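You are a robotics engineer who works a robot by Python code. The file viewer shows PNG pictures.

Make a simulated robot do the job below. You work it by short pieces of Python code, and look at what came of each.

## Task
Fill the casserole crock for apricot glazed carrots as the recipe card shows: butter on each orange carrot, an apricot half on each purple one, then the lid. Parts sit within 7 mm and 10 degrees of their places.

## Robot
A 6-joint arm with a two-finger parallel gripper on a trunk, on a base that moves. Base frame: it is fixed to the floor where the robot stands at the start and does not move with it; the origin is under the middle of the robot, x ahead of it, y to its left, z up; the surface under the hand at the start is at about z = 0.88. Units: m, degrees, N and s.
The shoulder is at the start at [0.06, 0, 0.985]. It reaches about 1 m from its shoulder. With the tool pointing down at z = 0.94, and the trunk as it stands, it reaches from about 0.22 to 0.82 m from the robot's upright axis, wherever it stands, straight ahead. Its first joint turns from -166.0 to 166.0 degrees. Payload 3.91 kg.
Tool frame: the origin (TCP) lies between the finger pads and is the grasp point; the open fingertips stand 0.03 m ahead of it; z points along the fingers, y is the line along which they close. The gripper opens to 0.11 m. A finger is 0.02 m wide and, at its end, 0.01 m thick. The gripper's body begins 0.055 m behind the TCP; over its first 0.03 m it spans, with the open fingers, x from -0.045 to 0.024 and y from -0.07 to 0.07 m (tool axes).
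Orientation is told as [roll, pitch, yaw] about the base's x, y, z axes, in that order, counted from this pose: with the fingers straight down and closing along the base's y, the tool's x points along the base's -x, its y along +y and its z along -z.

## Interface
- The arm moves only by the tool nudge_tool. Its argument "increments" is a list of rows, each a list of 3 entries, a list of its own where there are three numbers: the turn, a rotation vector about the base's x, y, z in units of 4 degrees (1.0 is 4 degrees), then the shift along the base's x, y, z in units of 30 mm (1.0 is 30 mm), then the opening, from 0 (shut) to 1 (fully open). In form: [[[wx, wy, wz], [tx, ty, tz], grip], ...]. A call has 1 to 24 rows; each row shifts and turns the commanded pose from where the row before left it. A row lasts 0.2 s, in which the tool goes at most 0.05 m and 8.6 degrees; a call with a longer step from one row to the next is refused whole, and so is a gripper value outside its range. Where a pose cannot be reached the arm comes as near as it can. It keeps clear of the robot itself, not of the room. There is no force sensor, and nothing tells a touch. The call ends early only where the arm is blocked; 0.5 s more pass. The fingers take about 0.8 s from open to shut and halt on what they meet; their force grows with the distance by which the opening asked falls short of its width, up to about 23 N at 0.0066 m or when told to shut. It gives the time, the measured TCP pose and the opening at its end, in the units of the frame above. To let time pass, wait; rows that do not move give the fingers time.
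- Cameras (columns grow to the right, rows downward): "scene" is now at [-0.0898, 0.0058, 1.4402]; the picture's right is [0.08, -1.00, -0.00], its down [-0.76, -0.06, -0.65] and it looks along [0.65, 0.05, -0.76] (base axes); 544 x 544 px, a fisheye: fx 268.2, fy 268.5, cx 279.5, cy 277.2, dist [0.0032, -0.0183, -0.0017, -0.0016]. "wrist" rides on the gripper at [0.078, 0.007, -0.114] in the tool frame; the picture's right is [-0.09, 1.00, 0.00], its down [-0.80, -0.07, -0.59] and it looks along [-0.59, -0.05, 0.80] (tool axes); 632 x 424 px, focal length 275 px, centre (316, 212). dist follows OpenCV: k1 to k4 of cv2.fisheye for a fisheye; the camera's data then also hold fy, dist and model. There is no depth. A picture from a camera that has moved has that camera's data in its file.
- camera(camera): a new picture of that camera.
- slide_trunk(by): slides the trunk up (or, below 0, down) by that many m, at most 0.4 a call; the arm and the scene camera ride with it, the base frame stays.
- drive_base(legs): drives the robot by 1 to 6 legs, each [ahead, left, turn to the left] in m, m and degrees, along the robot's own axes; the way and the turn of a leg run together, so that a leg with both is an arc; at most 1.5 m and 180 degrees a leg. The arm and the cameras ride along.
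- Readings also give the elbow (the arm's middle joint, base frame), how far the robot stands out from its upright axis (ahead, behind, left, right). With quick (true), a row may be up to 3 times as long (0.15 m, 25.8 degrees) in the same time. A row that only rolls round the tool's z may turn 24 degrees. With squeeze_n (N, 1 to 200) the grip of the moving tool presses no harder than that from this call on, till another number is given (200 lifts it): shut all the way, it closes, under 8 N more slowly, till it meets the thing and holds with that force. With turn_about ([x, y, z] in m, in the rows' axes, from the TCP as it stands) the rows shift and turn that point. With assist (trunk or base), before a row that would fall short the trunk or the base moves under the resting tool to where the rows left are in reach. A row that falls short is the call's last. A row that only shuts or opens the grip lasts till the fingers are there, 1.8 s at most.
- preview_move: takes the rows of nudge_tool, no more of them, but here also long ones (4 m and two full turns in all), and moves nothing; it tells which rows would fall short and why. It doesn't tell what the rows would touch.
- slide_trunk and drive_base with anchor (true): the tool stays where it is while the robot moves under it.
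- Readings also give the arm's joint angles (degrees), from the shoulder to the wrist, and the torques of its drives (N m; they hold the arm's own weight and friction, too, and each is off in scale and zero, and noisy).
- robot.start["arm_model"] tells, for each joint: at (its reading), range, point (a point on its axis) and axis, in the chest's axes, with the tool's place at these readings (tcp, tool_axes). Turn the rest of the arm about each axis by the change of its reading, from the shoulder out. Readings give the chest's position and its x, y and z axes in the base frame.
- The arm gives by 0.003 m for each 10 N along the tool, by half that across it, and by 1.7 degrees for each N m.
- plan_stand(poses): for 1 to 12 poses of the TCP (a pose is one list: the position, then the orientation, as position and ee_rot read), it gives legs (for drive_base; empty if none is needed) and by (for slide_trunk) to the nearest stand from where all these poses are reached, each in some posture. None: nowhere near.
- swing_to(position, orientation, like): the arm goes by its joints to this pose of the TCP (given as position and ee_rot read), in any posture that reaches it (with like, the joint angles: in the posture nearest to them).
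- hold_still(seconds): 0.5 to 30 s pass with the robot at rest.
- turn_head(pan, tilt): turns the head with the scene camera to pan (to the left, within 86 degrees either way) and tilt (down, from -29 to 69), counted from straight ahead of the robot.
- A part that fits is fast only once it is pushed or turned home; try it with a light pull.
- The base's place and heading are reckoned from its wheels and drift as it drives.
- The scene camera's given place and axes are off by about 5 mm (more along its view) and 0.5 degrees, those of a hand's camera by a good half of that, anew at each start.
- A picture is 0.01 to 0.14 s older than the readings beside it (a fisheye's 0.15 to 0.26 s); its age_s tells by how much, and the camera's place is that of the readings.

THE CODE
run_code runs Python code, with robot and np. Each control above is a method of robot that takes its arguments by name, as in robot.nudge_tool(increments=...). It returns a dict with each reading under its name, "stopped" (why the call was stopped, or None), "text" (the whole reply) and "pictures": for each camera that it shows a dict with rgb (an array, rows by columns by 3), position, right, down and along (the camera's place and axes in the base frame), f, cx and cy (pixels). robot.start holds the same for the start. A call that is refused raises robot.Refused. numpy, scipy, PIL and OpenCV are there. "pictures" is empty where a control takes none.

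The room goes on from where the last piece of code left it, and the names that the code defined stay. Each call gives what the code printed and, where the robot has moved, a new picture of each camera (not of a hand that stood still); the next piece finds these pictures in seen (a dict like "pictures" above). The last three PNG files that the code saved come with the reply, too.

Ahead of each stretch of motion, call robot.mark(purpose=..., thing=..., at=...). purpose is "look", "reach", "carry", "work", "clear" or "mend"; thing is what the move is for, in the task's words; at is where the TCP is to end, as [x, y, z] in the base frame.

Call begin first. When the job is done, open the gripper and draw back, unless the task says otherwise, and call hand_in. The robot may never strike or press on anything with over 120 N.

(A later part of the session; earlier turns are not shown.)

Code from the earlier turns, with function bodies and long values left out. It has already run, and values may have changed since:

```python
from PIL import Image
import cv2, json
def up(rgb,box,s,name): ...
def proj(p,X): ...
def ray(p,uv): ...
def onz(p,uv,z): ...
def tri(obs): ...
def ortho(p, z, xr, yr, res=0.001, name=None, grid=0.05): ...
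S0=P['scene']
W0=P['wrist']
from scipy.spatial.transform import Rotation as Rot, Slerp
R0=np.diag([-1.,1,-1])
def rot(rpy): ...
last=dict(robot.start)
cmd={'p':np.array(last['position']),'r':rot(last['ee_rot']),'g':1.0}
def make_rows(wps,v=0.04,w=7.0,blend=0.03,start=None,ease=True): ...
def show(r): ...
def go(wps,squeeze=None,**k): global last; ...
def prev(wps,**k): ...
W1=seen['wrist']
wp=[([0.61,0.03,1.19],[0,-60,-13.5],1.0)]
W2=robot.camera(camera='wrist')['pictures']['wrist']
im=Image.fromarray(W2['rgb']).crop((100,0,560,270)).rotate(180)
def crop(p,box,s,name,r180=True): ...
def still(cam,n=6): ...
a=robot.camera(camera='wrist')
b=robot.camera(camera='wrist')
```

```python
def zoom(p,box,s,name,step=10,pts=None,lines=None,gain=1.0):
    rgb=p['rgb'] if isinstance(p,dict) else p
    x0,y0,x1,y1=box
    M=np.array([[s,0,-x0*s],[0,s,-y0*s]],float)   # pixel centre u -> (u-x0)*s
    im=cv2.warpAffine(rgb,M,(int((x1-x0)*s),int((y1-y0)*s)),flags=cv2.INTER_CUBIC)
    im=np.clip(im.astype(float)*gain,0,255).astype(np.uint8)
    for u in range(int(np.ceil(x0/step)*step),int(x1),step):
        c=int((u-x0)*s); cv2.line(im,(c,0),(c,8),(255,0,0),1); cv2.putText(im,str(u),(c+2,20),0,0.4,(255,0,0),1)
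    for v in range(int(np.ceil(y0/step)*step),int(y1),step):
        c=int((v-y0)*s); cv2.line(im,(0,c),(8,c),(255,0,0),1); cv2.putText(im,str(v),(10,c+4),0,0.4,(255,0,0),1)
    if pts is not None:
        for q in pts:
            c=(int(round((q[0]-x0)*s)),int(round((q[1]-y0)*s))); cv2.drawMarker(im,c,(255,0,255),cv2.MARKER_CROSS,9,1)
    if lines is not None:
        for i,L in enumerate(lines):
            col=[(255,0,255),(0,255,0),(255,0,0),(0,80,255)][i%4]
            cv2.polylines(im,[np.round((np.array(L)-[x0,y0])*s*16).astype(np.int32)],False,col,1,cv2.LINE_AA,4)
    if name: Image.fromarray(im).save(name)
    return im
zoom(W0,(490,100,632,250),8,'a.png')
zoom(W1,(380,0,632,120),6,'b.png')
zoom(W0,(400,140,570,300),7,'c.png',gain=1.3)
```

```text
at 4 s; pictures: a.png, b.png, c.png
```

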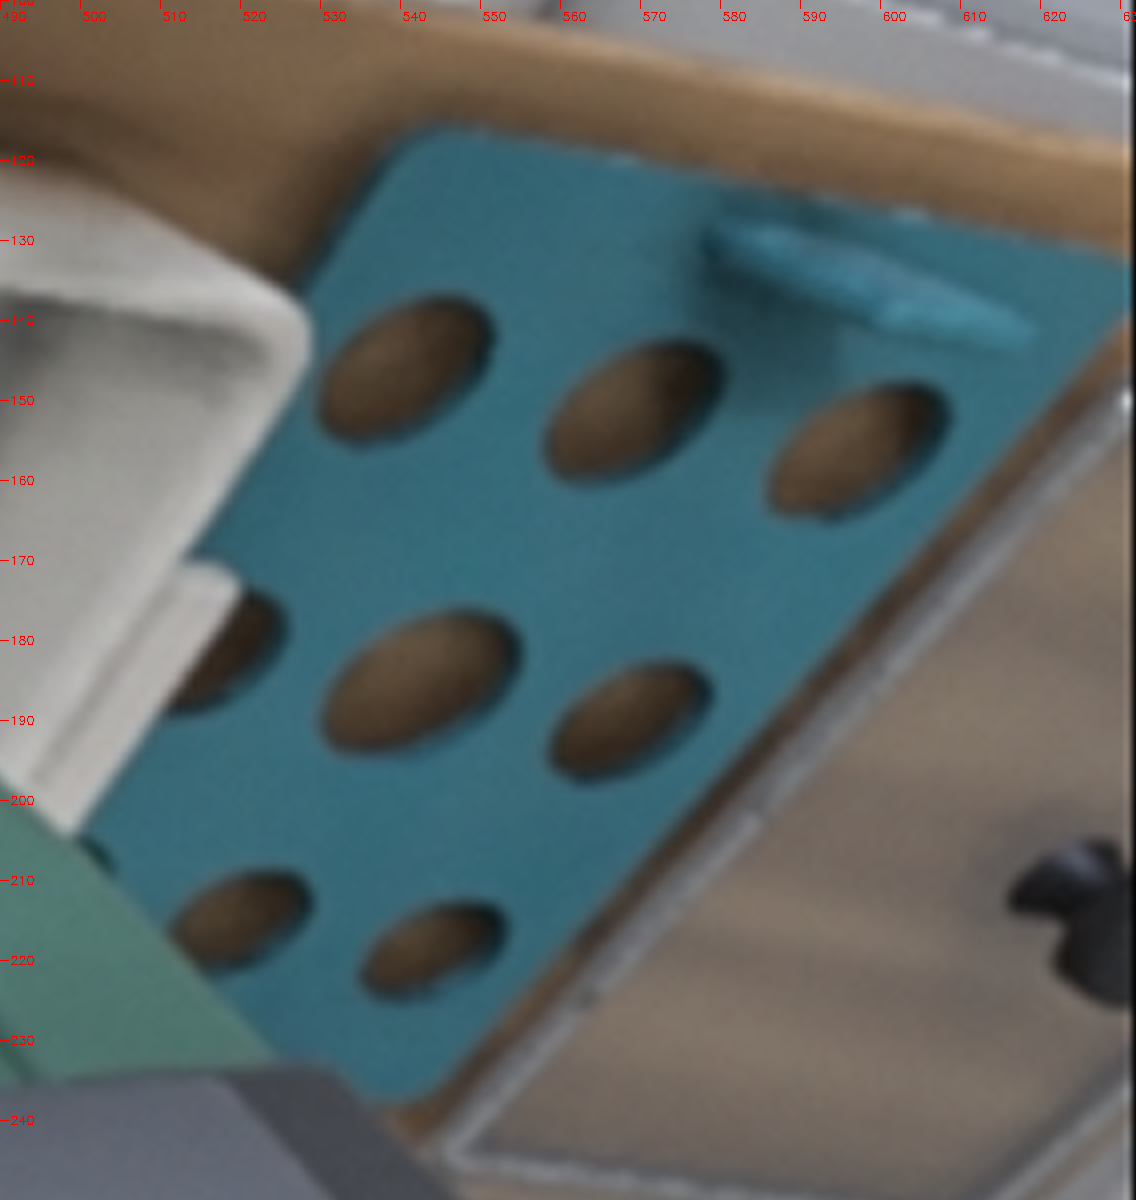

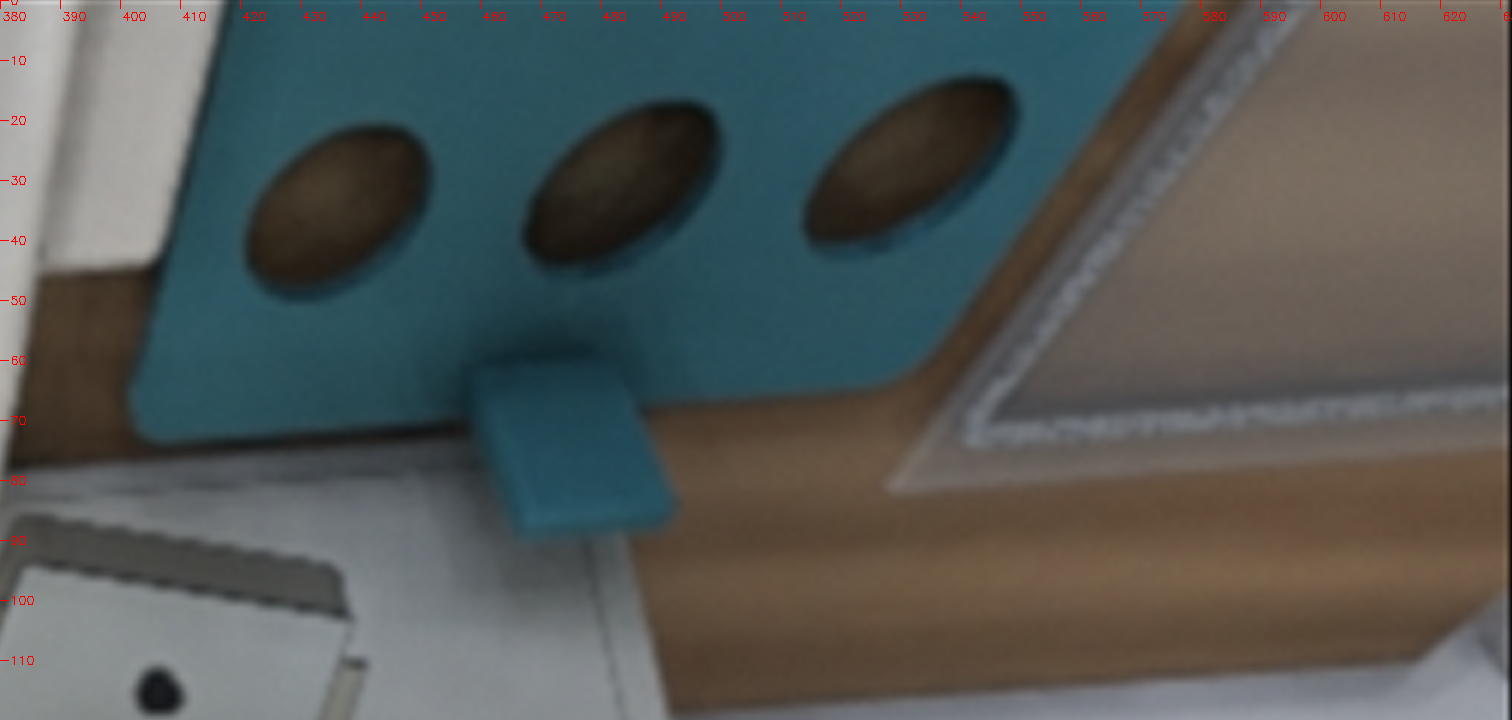

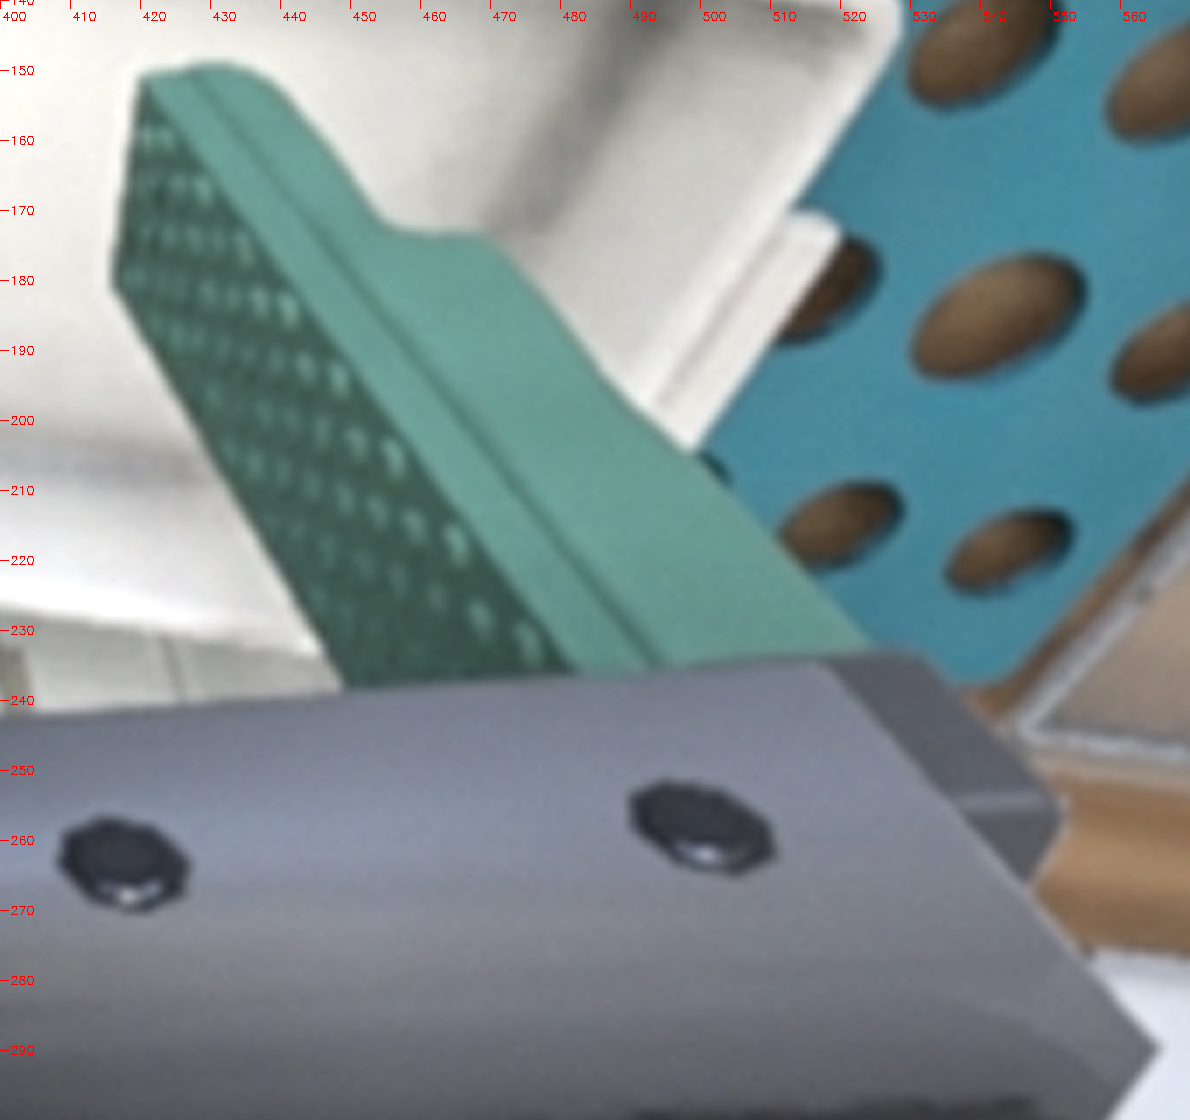

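```python
zoom(S0,(140,175,255,255),12,'a.png',gain=1.3)
zoom(W0,(315,85,540,250),6,'b.png')
zoom(W0,(90,150,250,310),7,'c.png',gain=1.3)
print(tri([(W0,(520.2,215.7)),(W1,(483.6,31.3))]))
print(tri([(W0,(544.3,219.2)),(W1,(531.7,27.8))]))
# wrist cam in tool frame
def tool_of(r): return np.array(r['position']), rot(r['ee_rot']).as_matrix()@R0
def cam_in_tool(p,r):
    t,R=tool_of(r); q=dict(p); q['position']=R.T@(p['position']-t)
    for k in ('right','down','along'): q[k]=R.T@p[k]
    return q
CT=cam_in_tool(W0,robot.start); print({k:np.round(v,4) for k,v in CT.items() if k!='rgb'})
CT2=cam_in_tool(W2,last); print({k:np.round(v,4) for k,v in CT2.items() if k!='rgb'})
def onplane(p,uv,ax,val):
    d=ray(p,uv); return p['position']+d*(val-p['position'][ax])/d[ax]
for uv in [(420,151),(416,181),(449,238),(484,236)]: print(uv,onplane(CT,uv,1,0.055).round(4))
for uv in [(420,151),(432,149),(439,152),(455,171),(468,173.5),(488,197),(525,233),(484,236)]: print(uv,onplane(CT,uv,0,0.01).round(4))
```

```text
(array([0.69166037, 0.2107464 , 0.89615511]), [array([-0. ,  0.4]), array([ 0. , -0.8])])
(array([0.70676139, 0.26380948, 0.89483604]), [array([0. , 0.6]), array([ 0.1, -1.2])])
{'position': array([ 0.0786,  0.0063, -0.1121]), 'right': array([-0.0893,  0.9959, -0.0012]), 'down': array([-0.8009, -0.0724, -0.5944]), 'along': array([-0.592 , -0.0522,  0.8042]), 'f': np.float64(275.3), 'cx': np.float64(316.0), 'cy': np.float64(212.0), 'age_s': np.float64(0.128)}
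{'position': array([ 0.0798,  0.0066, -0.1144]), 'right': array([-8.760e-02,  9.963e-01,  5.000e-04]), 'down': array([-0.8002, -0.0701, -0.5957]), 'along': array([-0.5934, -0.0525,  0.8032]), 'f': np.float64(275.3), 'cx': np.float64(316.0), 'cy': np.float64(212.0), 'age_s': np.float64(0.121)}
(420, 151) [0.0144 0.055  0.0218]
(416, 181) [-0.0033  0.055   0.0213]
(449, 238) [-0.0034  0.055  -0.0259]
(484, 236) [ 0.0151  0.055  -0.0455]
(420, 151) [0.01   0.0584 0.0311]
(432, 149) [0.01   0.0653 0.0323]
(439, 152) [0.01   0.0676 0.0279]
(455, 171) [0.01   0.0674 0.0061]
(468, 173.5) [0.01   0.0721 0.0028]
(488, 197) [ 0.01    0.0715 -0.0172]
(525, 233) [ 0.01    0.0728 -0.04  ]
(484, 236) [ 0.01    0.0589 -0.0401]
at 4 s; pictures: a.png, b.png, c.png
```

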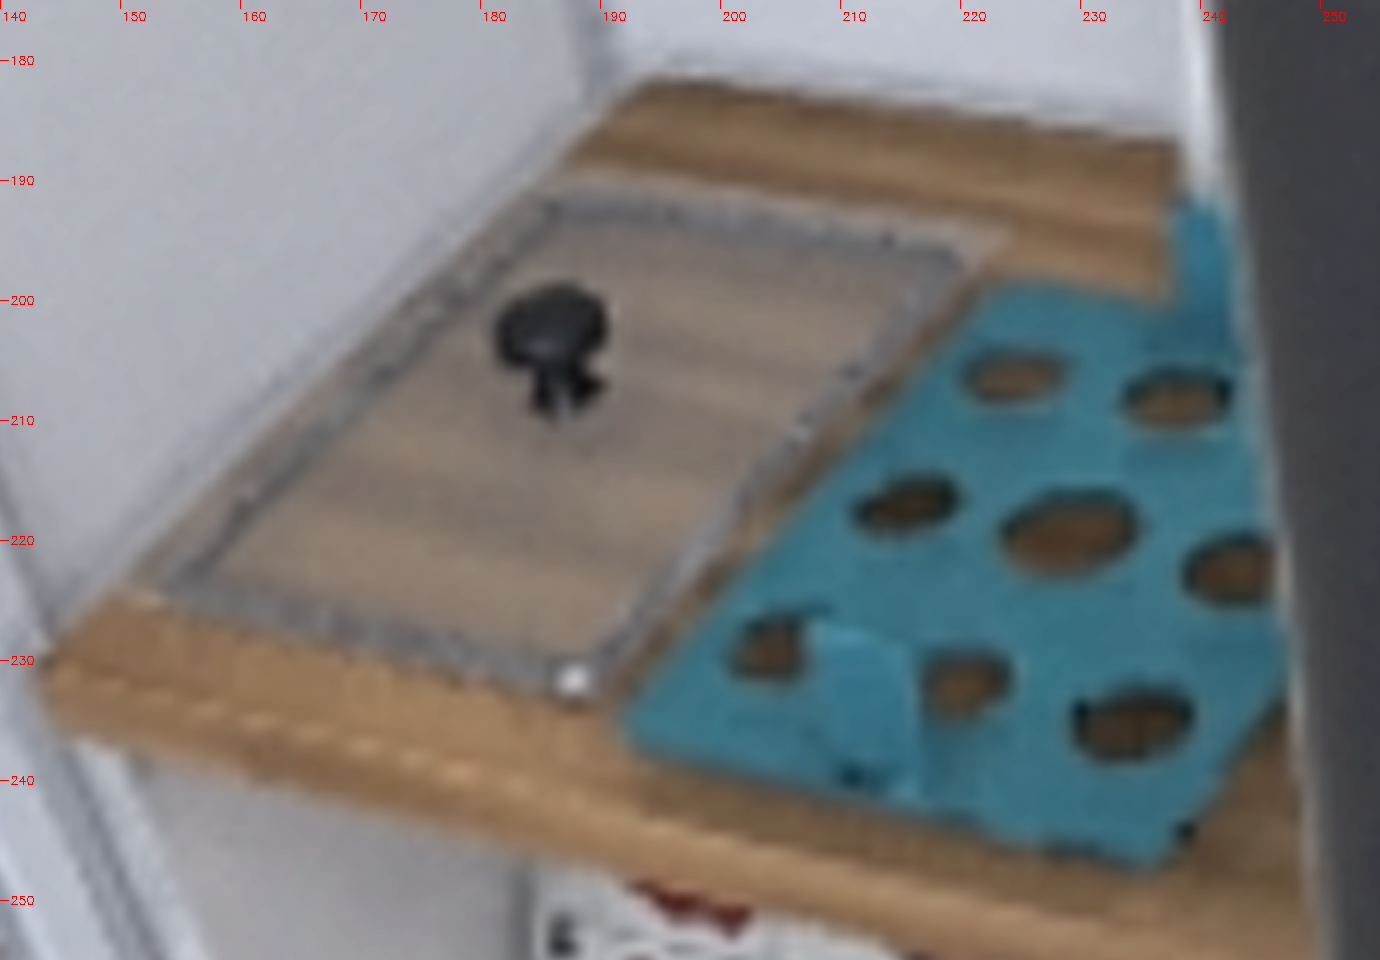

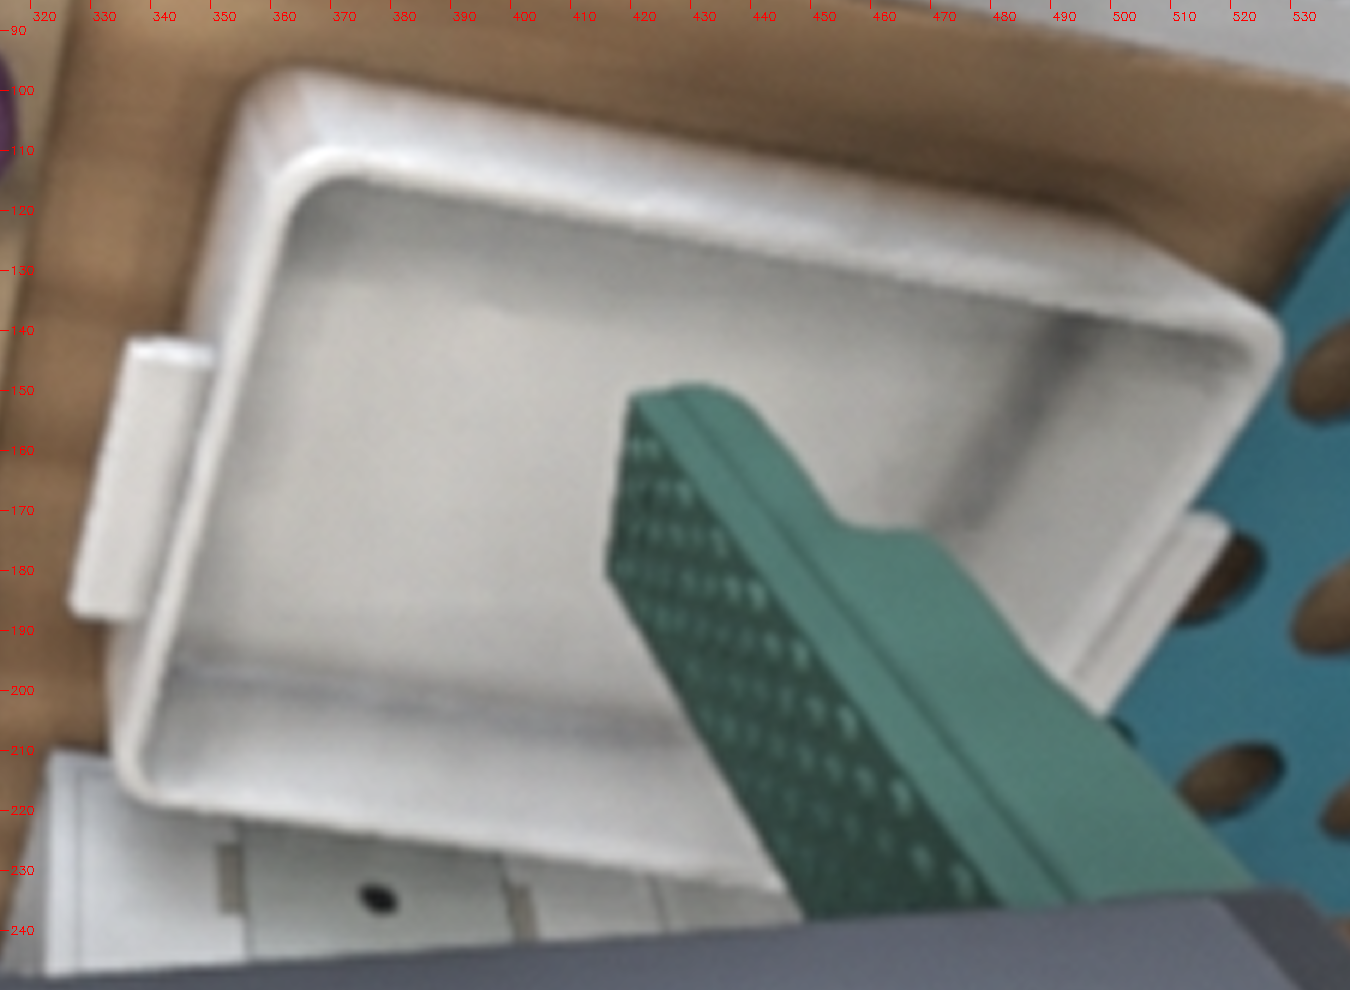

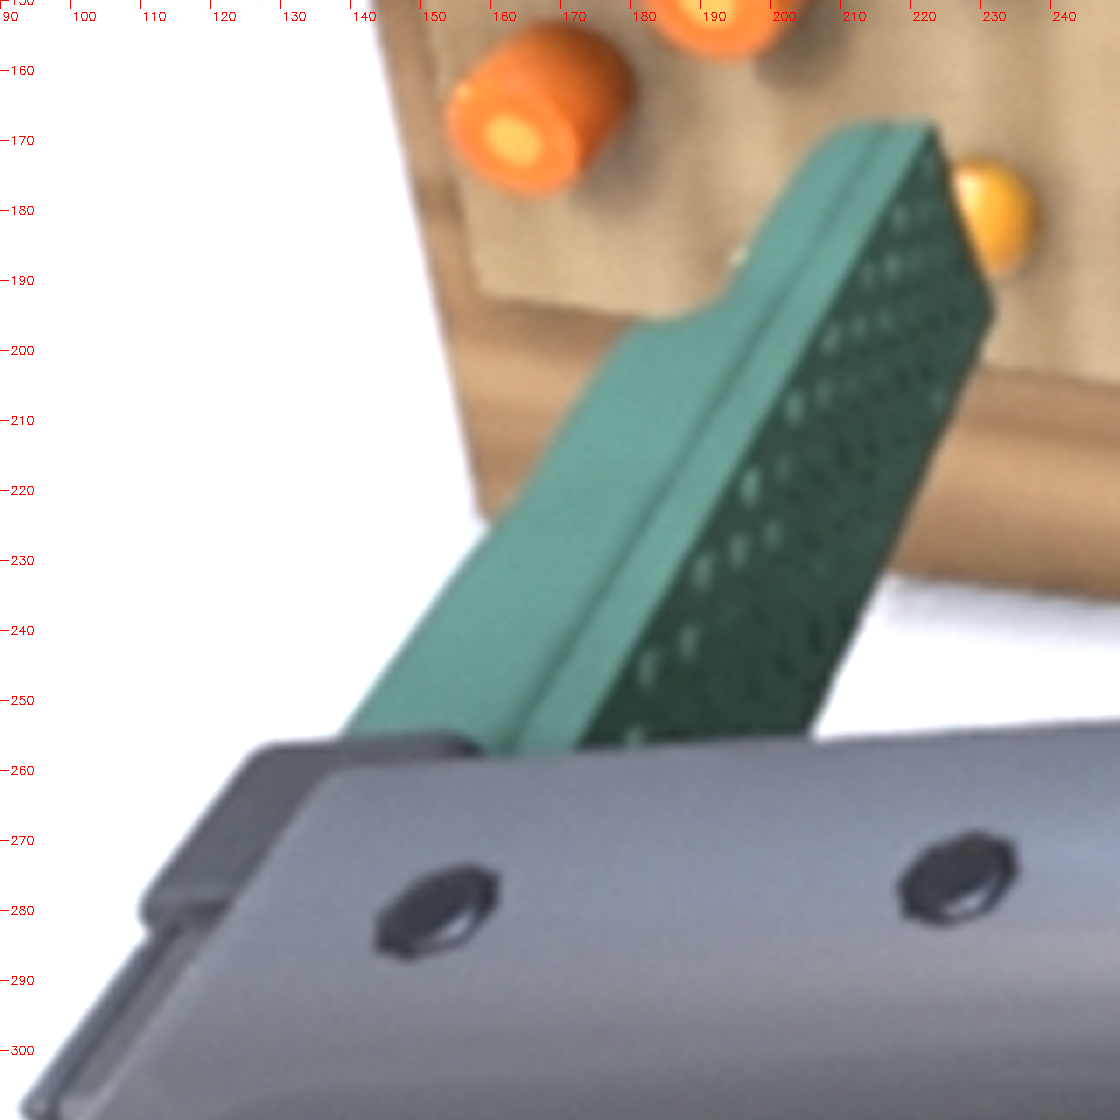

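```python
for uv in [(223,167.5),(232,195),(206,255),(171,258)]: print(uv,onplane(CT,uv,1,-0.055).round(4))
for uv in [(223,167.5),(171,258),(211,167.5),(194,192),(179,198)]: print(uv,onplane(CT,uv,0,0.01).round(4))
TH=np.radians(-13.5)
A=np.array([np.cos(TH),np.sin(TH),0]); B=np.array([-np.sin(TH),np.cos(TH),0]); Z=np.array([0,0,1.])
def toC(X): X=np.asarray(X); return np.stack([X@A,X@B,X[...,2]],-1)
def frC(c): c=np.asarray(c,float); return c[...,0:1]*A+c[...,1:2]*B+c[...,2:3]*Z
def orthoC(p,z,ar,br,res=0.0005,name=None,grid=0.02,gain=1.0,alpha=0.2):
    xs=np.arange(ar[1],ar[0],-res); ys=np.arange(br[1],br[0],-res)
    Y,X=np.meshgrid(ys,xs); uv=proj(p,frC(np.stack([X,Y,np.full_like(X,z)],-1))).astype(np.float32)
    im=cv2.remap(p['rgb'],uv[...,0],uv[...,1],cv2.INTER_CUBIC)
    im=np.clip(im*float(gain),0,255).astype(np.uint8)
    if grid:
        ov=im.copy()
        gx=np.arange(np.ceil(ar[0]/grid)*grid,ar[1],grid); gy=np.arange(np.ceil(br[0]/grid)*grid,br[1],grid)
        for x in gx:
            r=int(round((ar[1]-x)/res)); cv2.line(ov,(0,r),(im.shape[1],r),(255,255,255),1)
        for y in gy:
            c=int(round((br[1]-y)/res)); cv2.line(ov,(c,0),(c,im.shape[0]),(255,255,255),1)
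        im=cv2.addWeighted(im,1-alpha,ov,alpha,0)
        for x in gx:
            r=int(round((ar[1]-x)/res)); cv2.putText(im,'%d'%round(x*1000),(2,r-2),0,0.4,(255,0,0),1)
        for y in gy:
            c=int(round((br[1]-y)/res)); cv2.putText(im,'%d'%round(y*1000),(c+2,12),0,0.4,(255,0,0),1)
    if name: Image.fromarray(im).save(name)
    return im
for a,b in [((600,139),(215.8,229.2)),((618,141.5),(207.7,227.6)),((540.5,146.5),(234.5,235.5)),((542.5,185.3),(229.2,219.3)),((544.3,219.2),(224.5,206.4))]:
    X,e=tri([(W0,a),(S0,b)]); print(toC(X).round(4),e)
orthoC(W0,0.896,(0.42,0.78),(0.22,0.68),0.0005,'a.png')
orthoC(W0,0.95,(0.42,0.78),(-0.05,0.35),0.0005,'b.png')
orthoC(W1,0.95,(0.42,0.78),(-0.05,0.35),0.0005,'c.png')
```

```text
(223, 167.5) [ 0.0082 -0.055   0.0345]
(232, 195) [-0.0113 -0.055   0.0347]
(206, 255) [-0.012  -0.055  -0.0175]
(171, 258) [ 0.0079 -0.055  -0.0386]
(223, 167.5) [ 0.01   -0.0535  0.0308]
(171, 258) [ 0.01   -0.0532 -0.0408]
(211, 167.5) [ 0.01   -0.061   0.0321]
(194, 192) [ 0.01   -0.0614  0.0056]
(179, 198) [ 0.01   -0.0673  0.0009]
[0.4479 0.3631 0.9332] [array([0.4, 0.3]), array([0.1, 0.2])]
[0.447  0.3917 0.9343] [array([0.3, 0.2]), array([0.1, 0.1])]
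[0.4853 0.3229 0.8873] [array([0.1, 0.1]), array([0., 0.])]
[0.5557 0.3752 0.8889] [array([0.8, 0.6]), array([0.2, 0.4])]
[0.6312 0.4336 0.884 ] [array([0.2, 0.2]), array([0.1, 0.1])]
at 4 s; pictures: a.png, b.png, c.png
```

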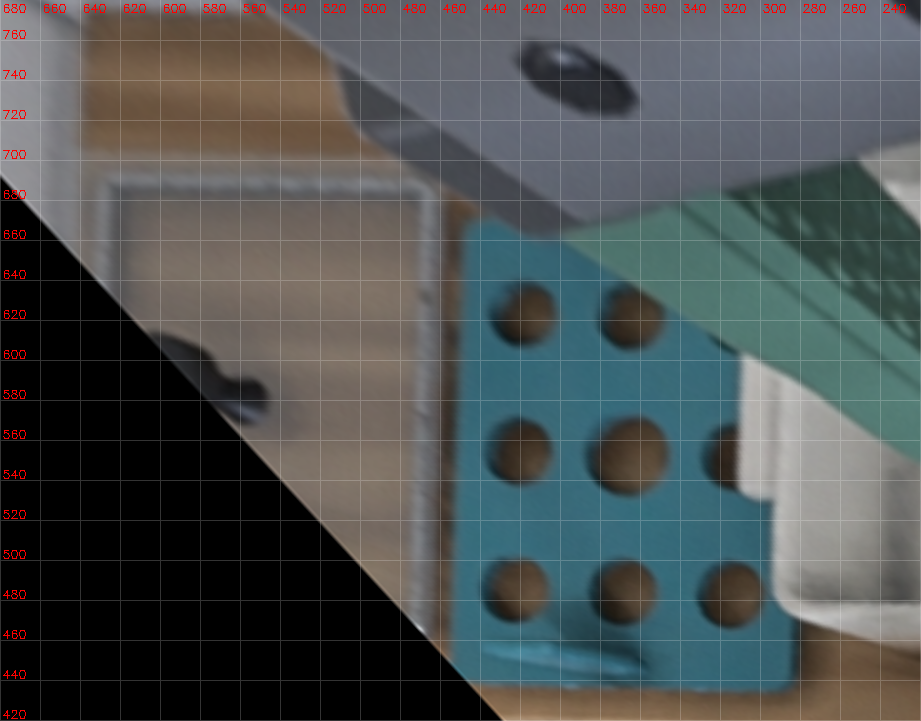

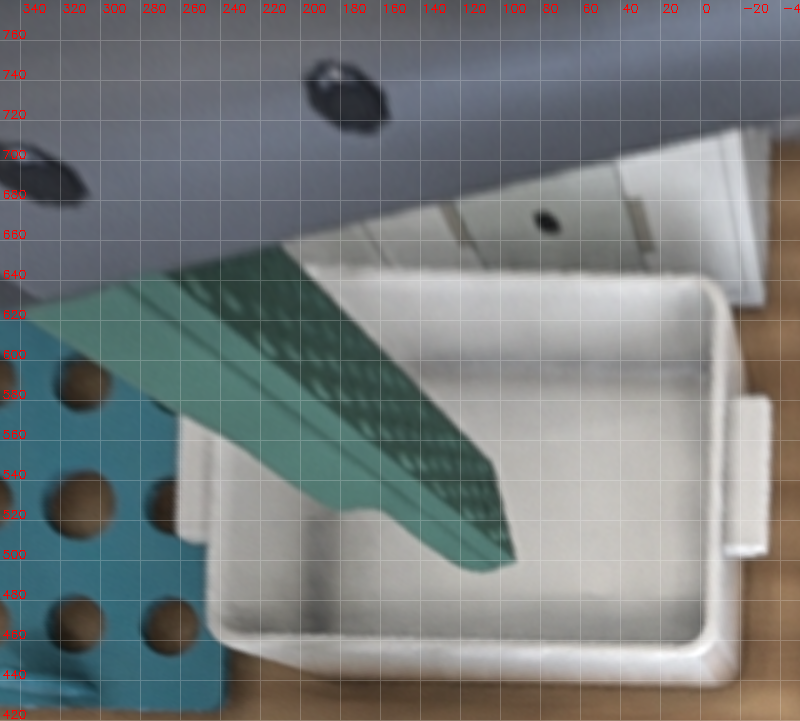

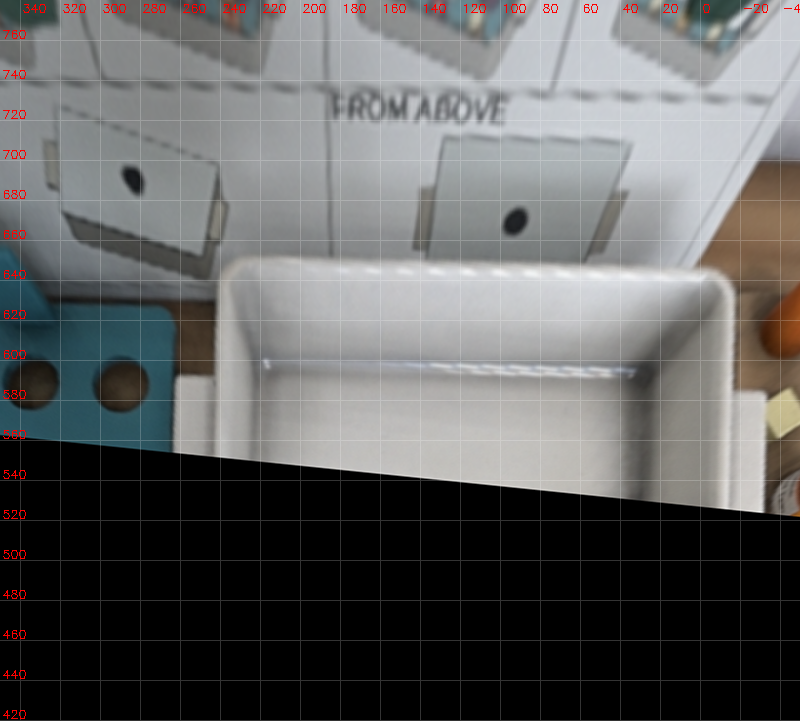

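```python
VIEWS={'W0':(W0,robot.start)}
LOG=[]
VIEWS['W1']=(W1,{'position':[0.5587,0.0409,1.1502],'ee_rot':[0.1,-28.0,-13.5]})
VIEWS['W2']=(W2,dict(last))
def snap(name):
    p=robot.camera(camera='wrist')['pictures']['wrist']; VIEWS[name]=(p,dict(last)); globals()[name]=p; return p
tab=frC([0.449,0.373,0.93]); print(tab)
wp=[(frC([0.449,0.373,1.02]),[0,0,75.5],0.45)]
prev(wp)
robot.mark(purpose='reach',thing='rack (by its tab)',at=[float(tab[0]),float(tab[1]),0.93])
r=go(wp)
snap('W3')
```

```text
[0.52366921 0.25787701 0.93      ]
16
every row is in reach
t 9.1 pos [0.5215, 0.2581, 1.021] rot [0.1, -0.1, 75.4] w 0.0493 stop None J [-36.2, 32.9, 0.0, 73.0, 0.0, 74.0, -39.3]
at 9 s; pictures: scene, wrist
```

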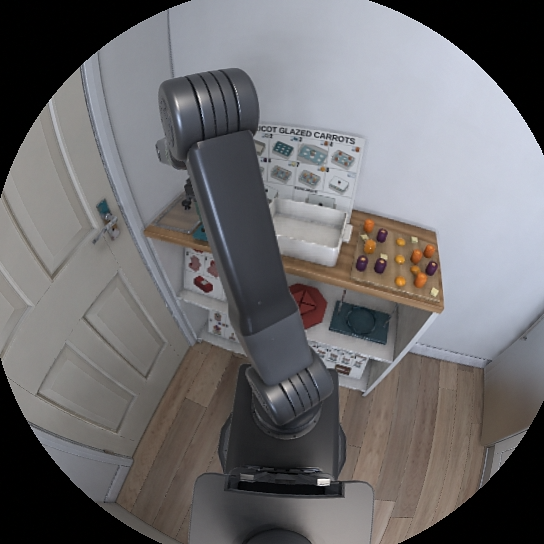

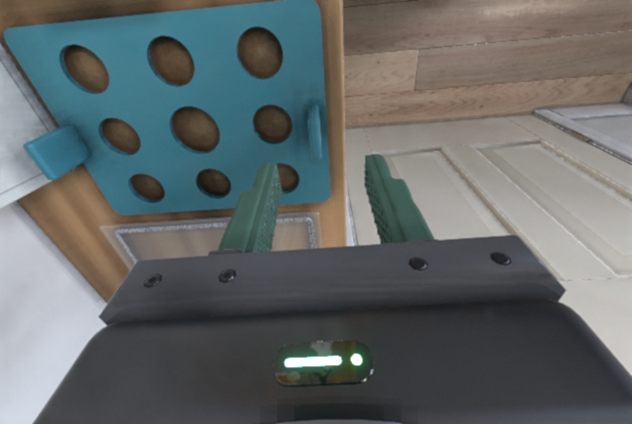

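```python
S3=seen['scene']
for k,(p,r) in VIEWS.items():
    c=cam_in_tool(p,r); print(k,c['position'].round(4),c['right'].round(4),c['along'].round(4))
print(cmd['p'],last['position'],seen['wrist']['position'],W3['position'])
print(last['text'])
zoom(W3,(0,0,400,260),4,'a.png',step=20,gain=1.3)
zoom(S3,(240,110,380,280),7,'b.png')
```

```text
W0 [ 0.0786  0.0063 -0.1121] [-0.0893  0.9959 -0.0012] [-0.592  -0.0522  0.8042]
W1 [ 0.0783  0.0069 -0.1122] [-0.0909  0.9959  0.0031] [-0.593  -0.0565  0.8032]
W2 [ 0.0798  0.0066 -0.1144] [-8.760e-02  9.963e-01  5.000e-04] [-0.5934 -0.0525  0.8032]
W3 [ 0.0772  0.0064 -0.1117] [-8.650e-02  9.963e-01 -3.000e-04] [-0.5919 -0.0511  0.8044]
[0.52366921 0.25787701 1.02      ] [0.5215, 0.2581, 1.021] [0.496  0.1848 1.1326] [0.496  0.1848 1.1326]
time: 9.1
position: [0.5215, 0.2581, 1.021]
ee_rot: [0.1, -0.1, 75.4]
gripper_width: 0.0493
joint angles: [-36.2, 32.9, 0.0, 73.0, 0.0, 74.0, -39.3]
joint torques: [1.12, -18.91, -0.5, -8.69, -1.03, -0.02, -0.15]
elbow: [0.2146, 0.1137, 1.3746]
joints allow a turn about the tool's z of: [210.0, -130.0]
trunk travel left (down, up): [-0.4, 0.14]
robot x, y, heading: [-0.001, 0.001, 0.1]
stands out: [0.583, 0.28, 0.363, 0.28]
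chest position: [0.0005, 0.0018, 0.9851]
chest axes: [[1.0, 0.0, -0.0008], [0.0, 1.0, -0.0009], [0.0008, 0.0009, 1.0]]
head pan, tilt: [4.5, 49.3]
at 9 s; pictures: a.png, b.png
```

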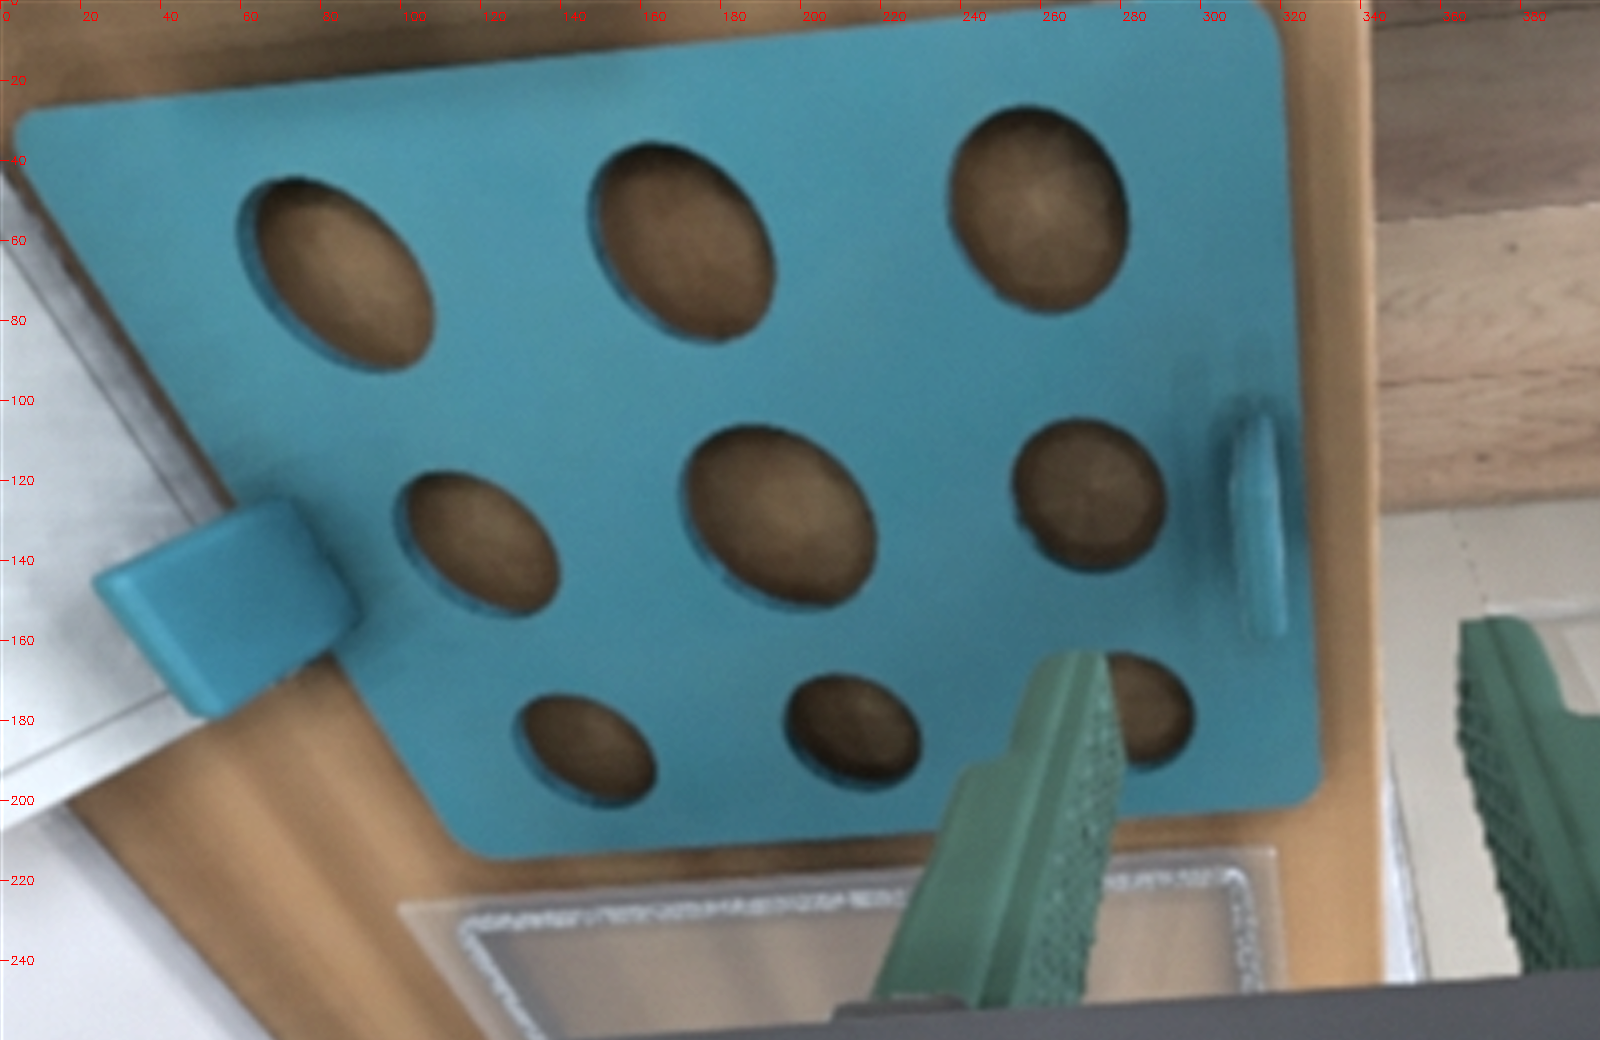

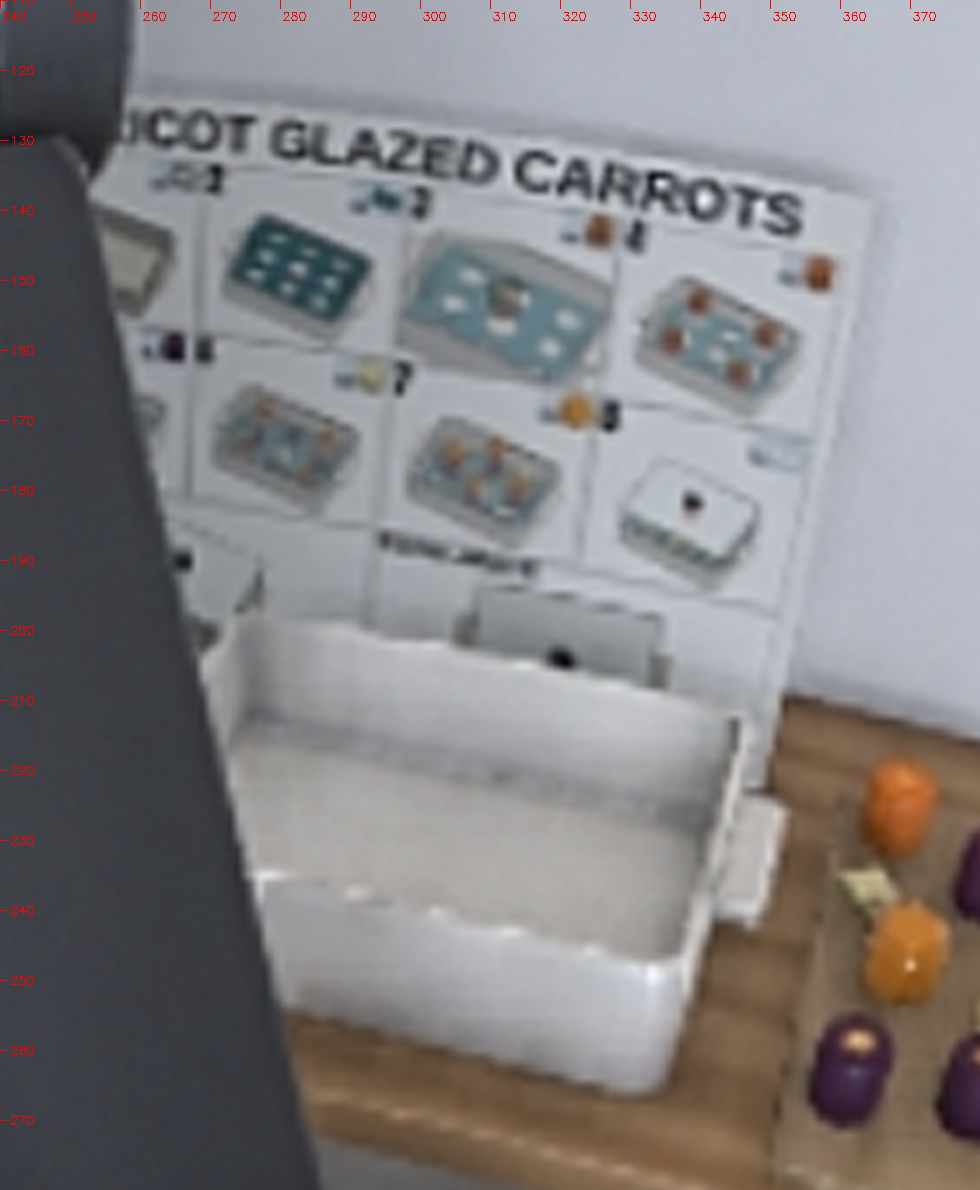

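```python
from scipy.optimize import least_squares
from scipy import ndimage as ndi
MOUNT_T=np.array([0.0785,0.0066,-0.1128])
_ms=[cam_in_tool(p,r) for p,r in VIEWS.values()]
MOUNT_R=Rot.from_matrix([np.stack([m['right'],m['down'],m['along']],1) for m in _ms]).mean().as_matrix()
def camR(p): return np.stack([p['right'],p['down'],p['along']],1)
def tool_from_cam(p):
    Rc=Rot.from_matrix(camR(p)).as_matrix(); R=Rc@MOUNT_R.T; return p['position']-R@MOUNT_T,R
def fused_tool(name):
    p,r=VIEWS[name]; t1,R1=tool_from_cam(p); t2,R2=tool_of(r)
    return (t1+t2)/2, Rot.from_matrix([R1,R2]).mean().as_matrix()
def mkcam(p,t,R,m,d=None):
    if d is not None:
        t=t+d[:3]; R=Rot.from_rotvec(d[3:]).as_matrix()@R
    Rc=R@Rot.from_rotvec(m[3:6]).as_matrix()@MOUNT_R
    q={'rgb':p['rgb'],'position':t+R@(MOUNT_T+m[:3]),'right':Rc[:,0],'down':Rc[:,1],'along':Rc[:,2],'f':275.3*(1+(m[6] if len(m)>6 else 0)),'cx':316.0+CXO,'cy':212.0+CXO}
    return q
CXO=-0.5
def rays(p,uv):
    uv=np.asarray(uv,float); d=np.stack([(uv[:,0]-p['cx'])/p['f'],(uv[:,1]-p['cy'])/p['f'],np.ones(len(uv))],1); return d@camR(p).T
def onzs(p,uv,z):
    d=rays(p,uv); return p['position']+d*((z-p['position'][2])/d[:,2])[:,None]
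def samp(img,uv): return ndi.map_coordinates(img,[uv[...,1],uv[...,0]],order=1,mode='nearest')
def edge_pts(img,uv,nrm,L=4,sign=1,minc=8):
    """subpixel step along normal; sign=+1: img rises along nrm"""
    s=np.arange(-L,L+0.01,0.25); Q=uv[:,None,:]+s[None,:,None]*nrm[:,None,:]
    v=samp(img,Q); g=ndi.gaussian_filter1d(v,2.5,axis=1,order=1,mode='nearest')*4
    g=np.abs(g) if sign==0 else g*sign
    i=g.argmax(1); ok=(i>1)&(i<len(s)-2); i=np.clip(i,1,len(s)-2); n=np.arange(len(uv))
    a,b,c=g[n,i-1],g[n,i],g[n,i+1]; off=0.5*(a-c)/np.minimum(a-2*b+c,-1e-9)
    ok&=(b>minc)&(uv[:,0]>L)&(uv[:,0]<img.shape[1]-L)&(uv[:,1]>2)&(uv[:,1]<img.shape[0]-L)
    return uv+(s[i]+off*0.25)[:,None]*nrm,ok
def gripmask(p,w):
    m=np.zeros(p['rgb'].shape[:2],np.uint8)
    cv2.fillPoly(m,[np.array([[0,424],[0,400],[88,305],[122,252],[520,229],[572,290],[632,370],[632,424]])],1)
    ct=mkcam(p,np.zeros(3),np.eye(3),MC)
    for sg in (1,-1):
        pts=np.array([[x,sg*(w/2+y),z] for x in (-0.012,0.012) for y,z in ((-0.001,0.032),(0.011,0.032),(0.016,0.005),(0.017,-0.05),(-0.001,-0.05))])
        cv2.fillConvexPoly(m,cv2.convexHull(np.round(proj(ct,pts)).astype(np.int32)),1)
    return cv2.dilate(m,np.ones((7,7),np.uint8))>0
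MC=np.array([0,-0.0025,0,0,0,0,0.])
def sd_rr(x,y,hx,hy,r):
    qx=np.abs(x)-hx+r; qy=np.abs(y)-hy+r
    return np.hypot(np.maximum(qx,0),np.maximum(qy,0))+np.minimum(np.maximum(qx,qy),0)-r
def rr_pts(hx,hy,r,n=200):
    out=[]
    for cx,cy,a0 in ((hx-r,hy-r,0),(-hx+r,hy-r,90),(-hx+r,-hy+r,180),(hx-r,-hy+r,270)):
        for a in np.radians(np.linspace(a0,a0+90,8)): out.append((cx+r*np.cos(a),cy+r*np.sin(a)))
    out=np.array(out+[out[0]]); s=np.r_[0,np.cumsum(np.linalg.norm(np.diff(out,axis=0),axis=1))]; t=np.linspace(0,s[-1],n)
    return np.stack([np.interp(t,s,out[:,0]),np.interp(t,s,out[:,1])],1)
def circ(r,n=40): a=np.linspace(0,2*np.pi,n); return np.stack([r*np.cos(a),r*np.sin(a)],1)
def place2(xy,c,yaw,z):
    cs,sn=np.cos(yaw),np.sin(yaw); return np.stack([c[0]+cs*xy[:,0]-sn*xy[:,1],c[1]+sn*xy[:,0]+cs*xy[:,1],np.full(len(xy),z)],1)
def local2(X,c,yaw):
    cs,sn=np.cos(yaw),np.sin(yaw); dx=X[...,0]-c[0]; dy=X[...,1]-c[1]; return cs*dx+sn*dy,-sn*dx+cs*dy
def normals(uv):
    t=np.gradient(uv,axis=0); t/=np.linalg.norm(t,axis=1)[:,None]+1e-12; n=np.stack([t[:,1],-t[:,0]],1)
    if np.mean(np.sum(n*(uv-uv.mean(0)),1))<0: n=-n
    return n
c0=frC([0.5535,0.368,0])
# rack: cx,cy,yaw,z,thick,sx,sy,r,rc,hx,hy
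rk=np.array([c0[0],c0[1],np.radians(-14.5),0.896,0.004,0.069,0.0535,0.0167,0.0205,0.118,0.0855])
def rack_curves(rk):
    cs=[]
    for i in (-1,0,1):
        for j in (-1,0,1):
            cs.append(((i,j),place2(circ(rk[8] if i==j==0 else rk[7])+[i*rk[5],j*rk[6]],rk[:2],rk[2],rk[3])))
    cs.append((None,place2(rr_pts(rk[9],rk[10],0.009),rk[:2],rk[2],rk[3])))
    return cs
def vcam(name,m=None,d=None):
    t,R=fused_tool(name); return mkcam(VIEWS[name][0],t,R,MC if m is None else m,d)
zoom(W3,(0,0,400,260),4,'a.png',step=20,gain=1.3,lines=[proj(vcam('W3'),c) for _,c in rack_curves(rk)])
for k in VIEWS: print(k,tool_from_cam(VIEWS[k][0])[0].round(4),VIEWS[k][1]['position'])
```

```text
W0 [ 0.403  -0.1728  1.2203] [0.4032, -0.1727, 1.2211]
W1 [0.5591 0.0407 1.1498] [0.5587, 0.0409, 1.1502]
W2 [0.6086 0.0303 1.1897] [0.6106, 0.0298, 1.1899]
W3 [0.5217 0.2593 1.0198] [0.5215, 0.2581, 1.021]
at 9 s; pictures: a.png
```

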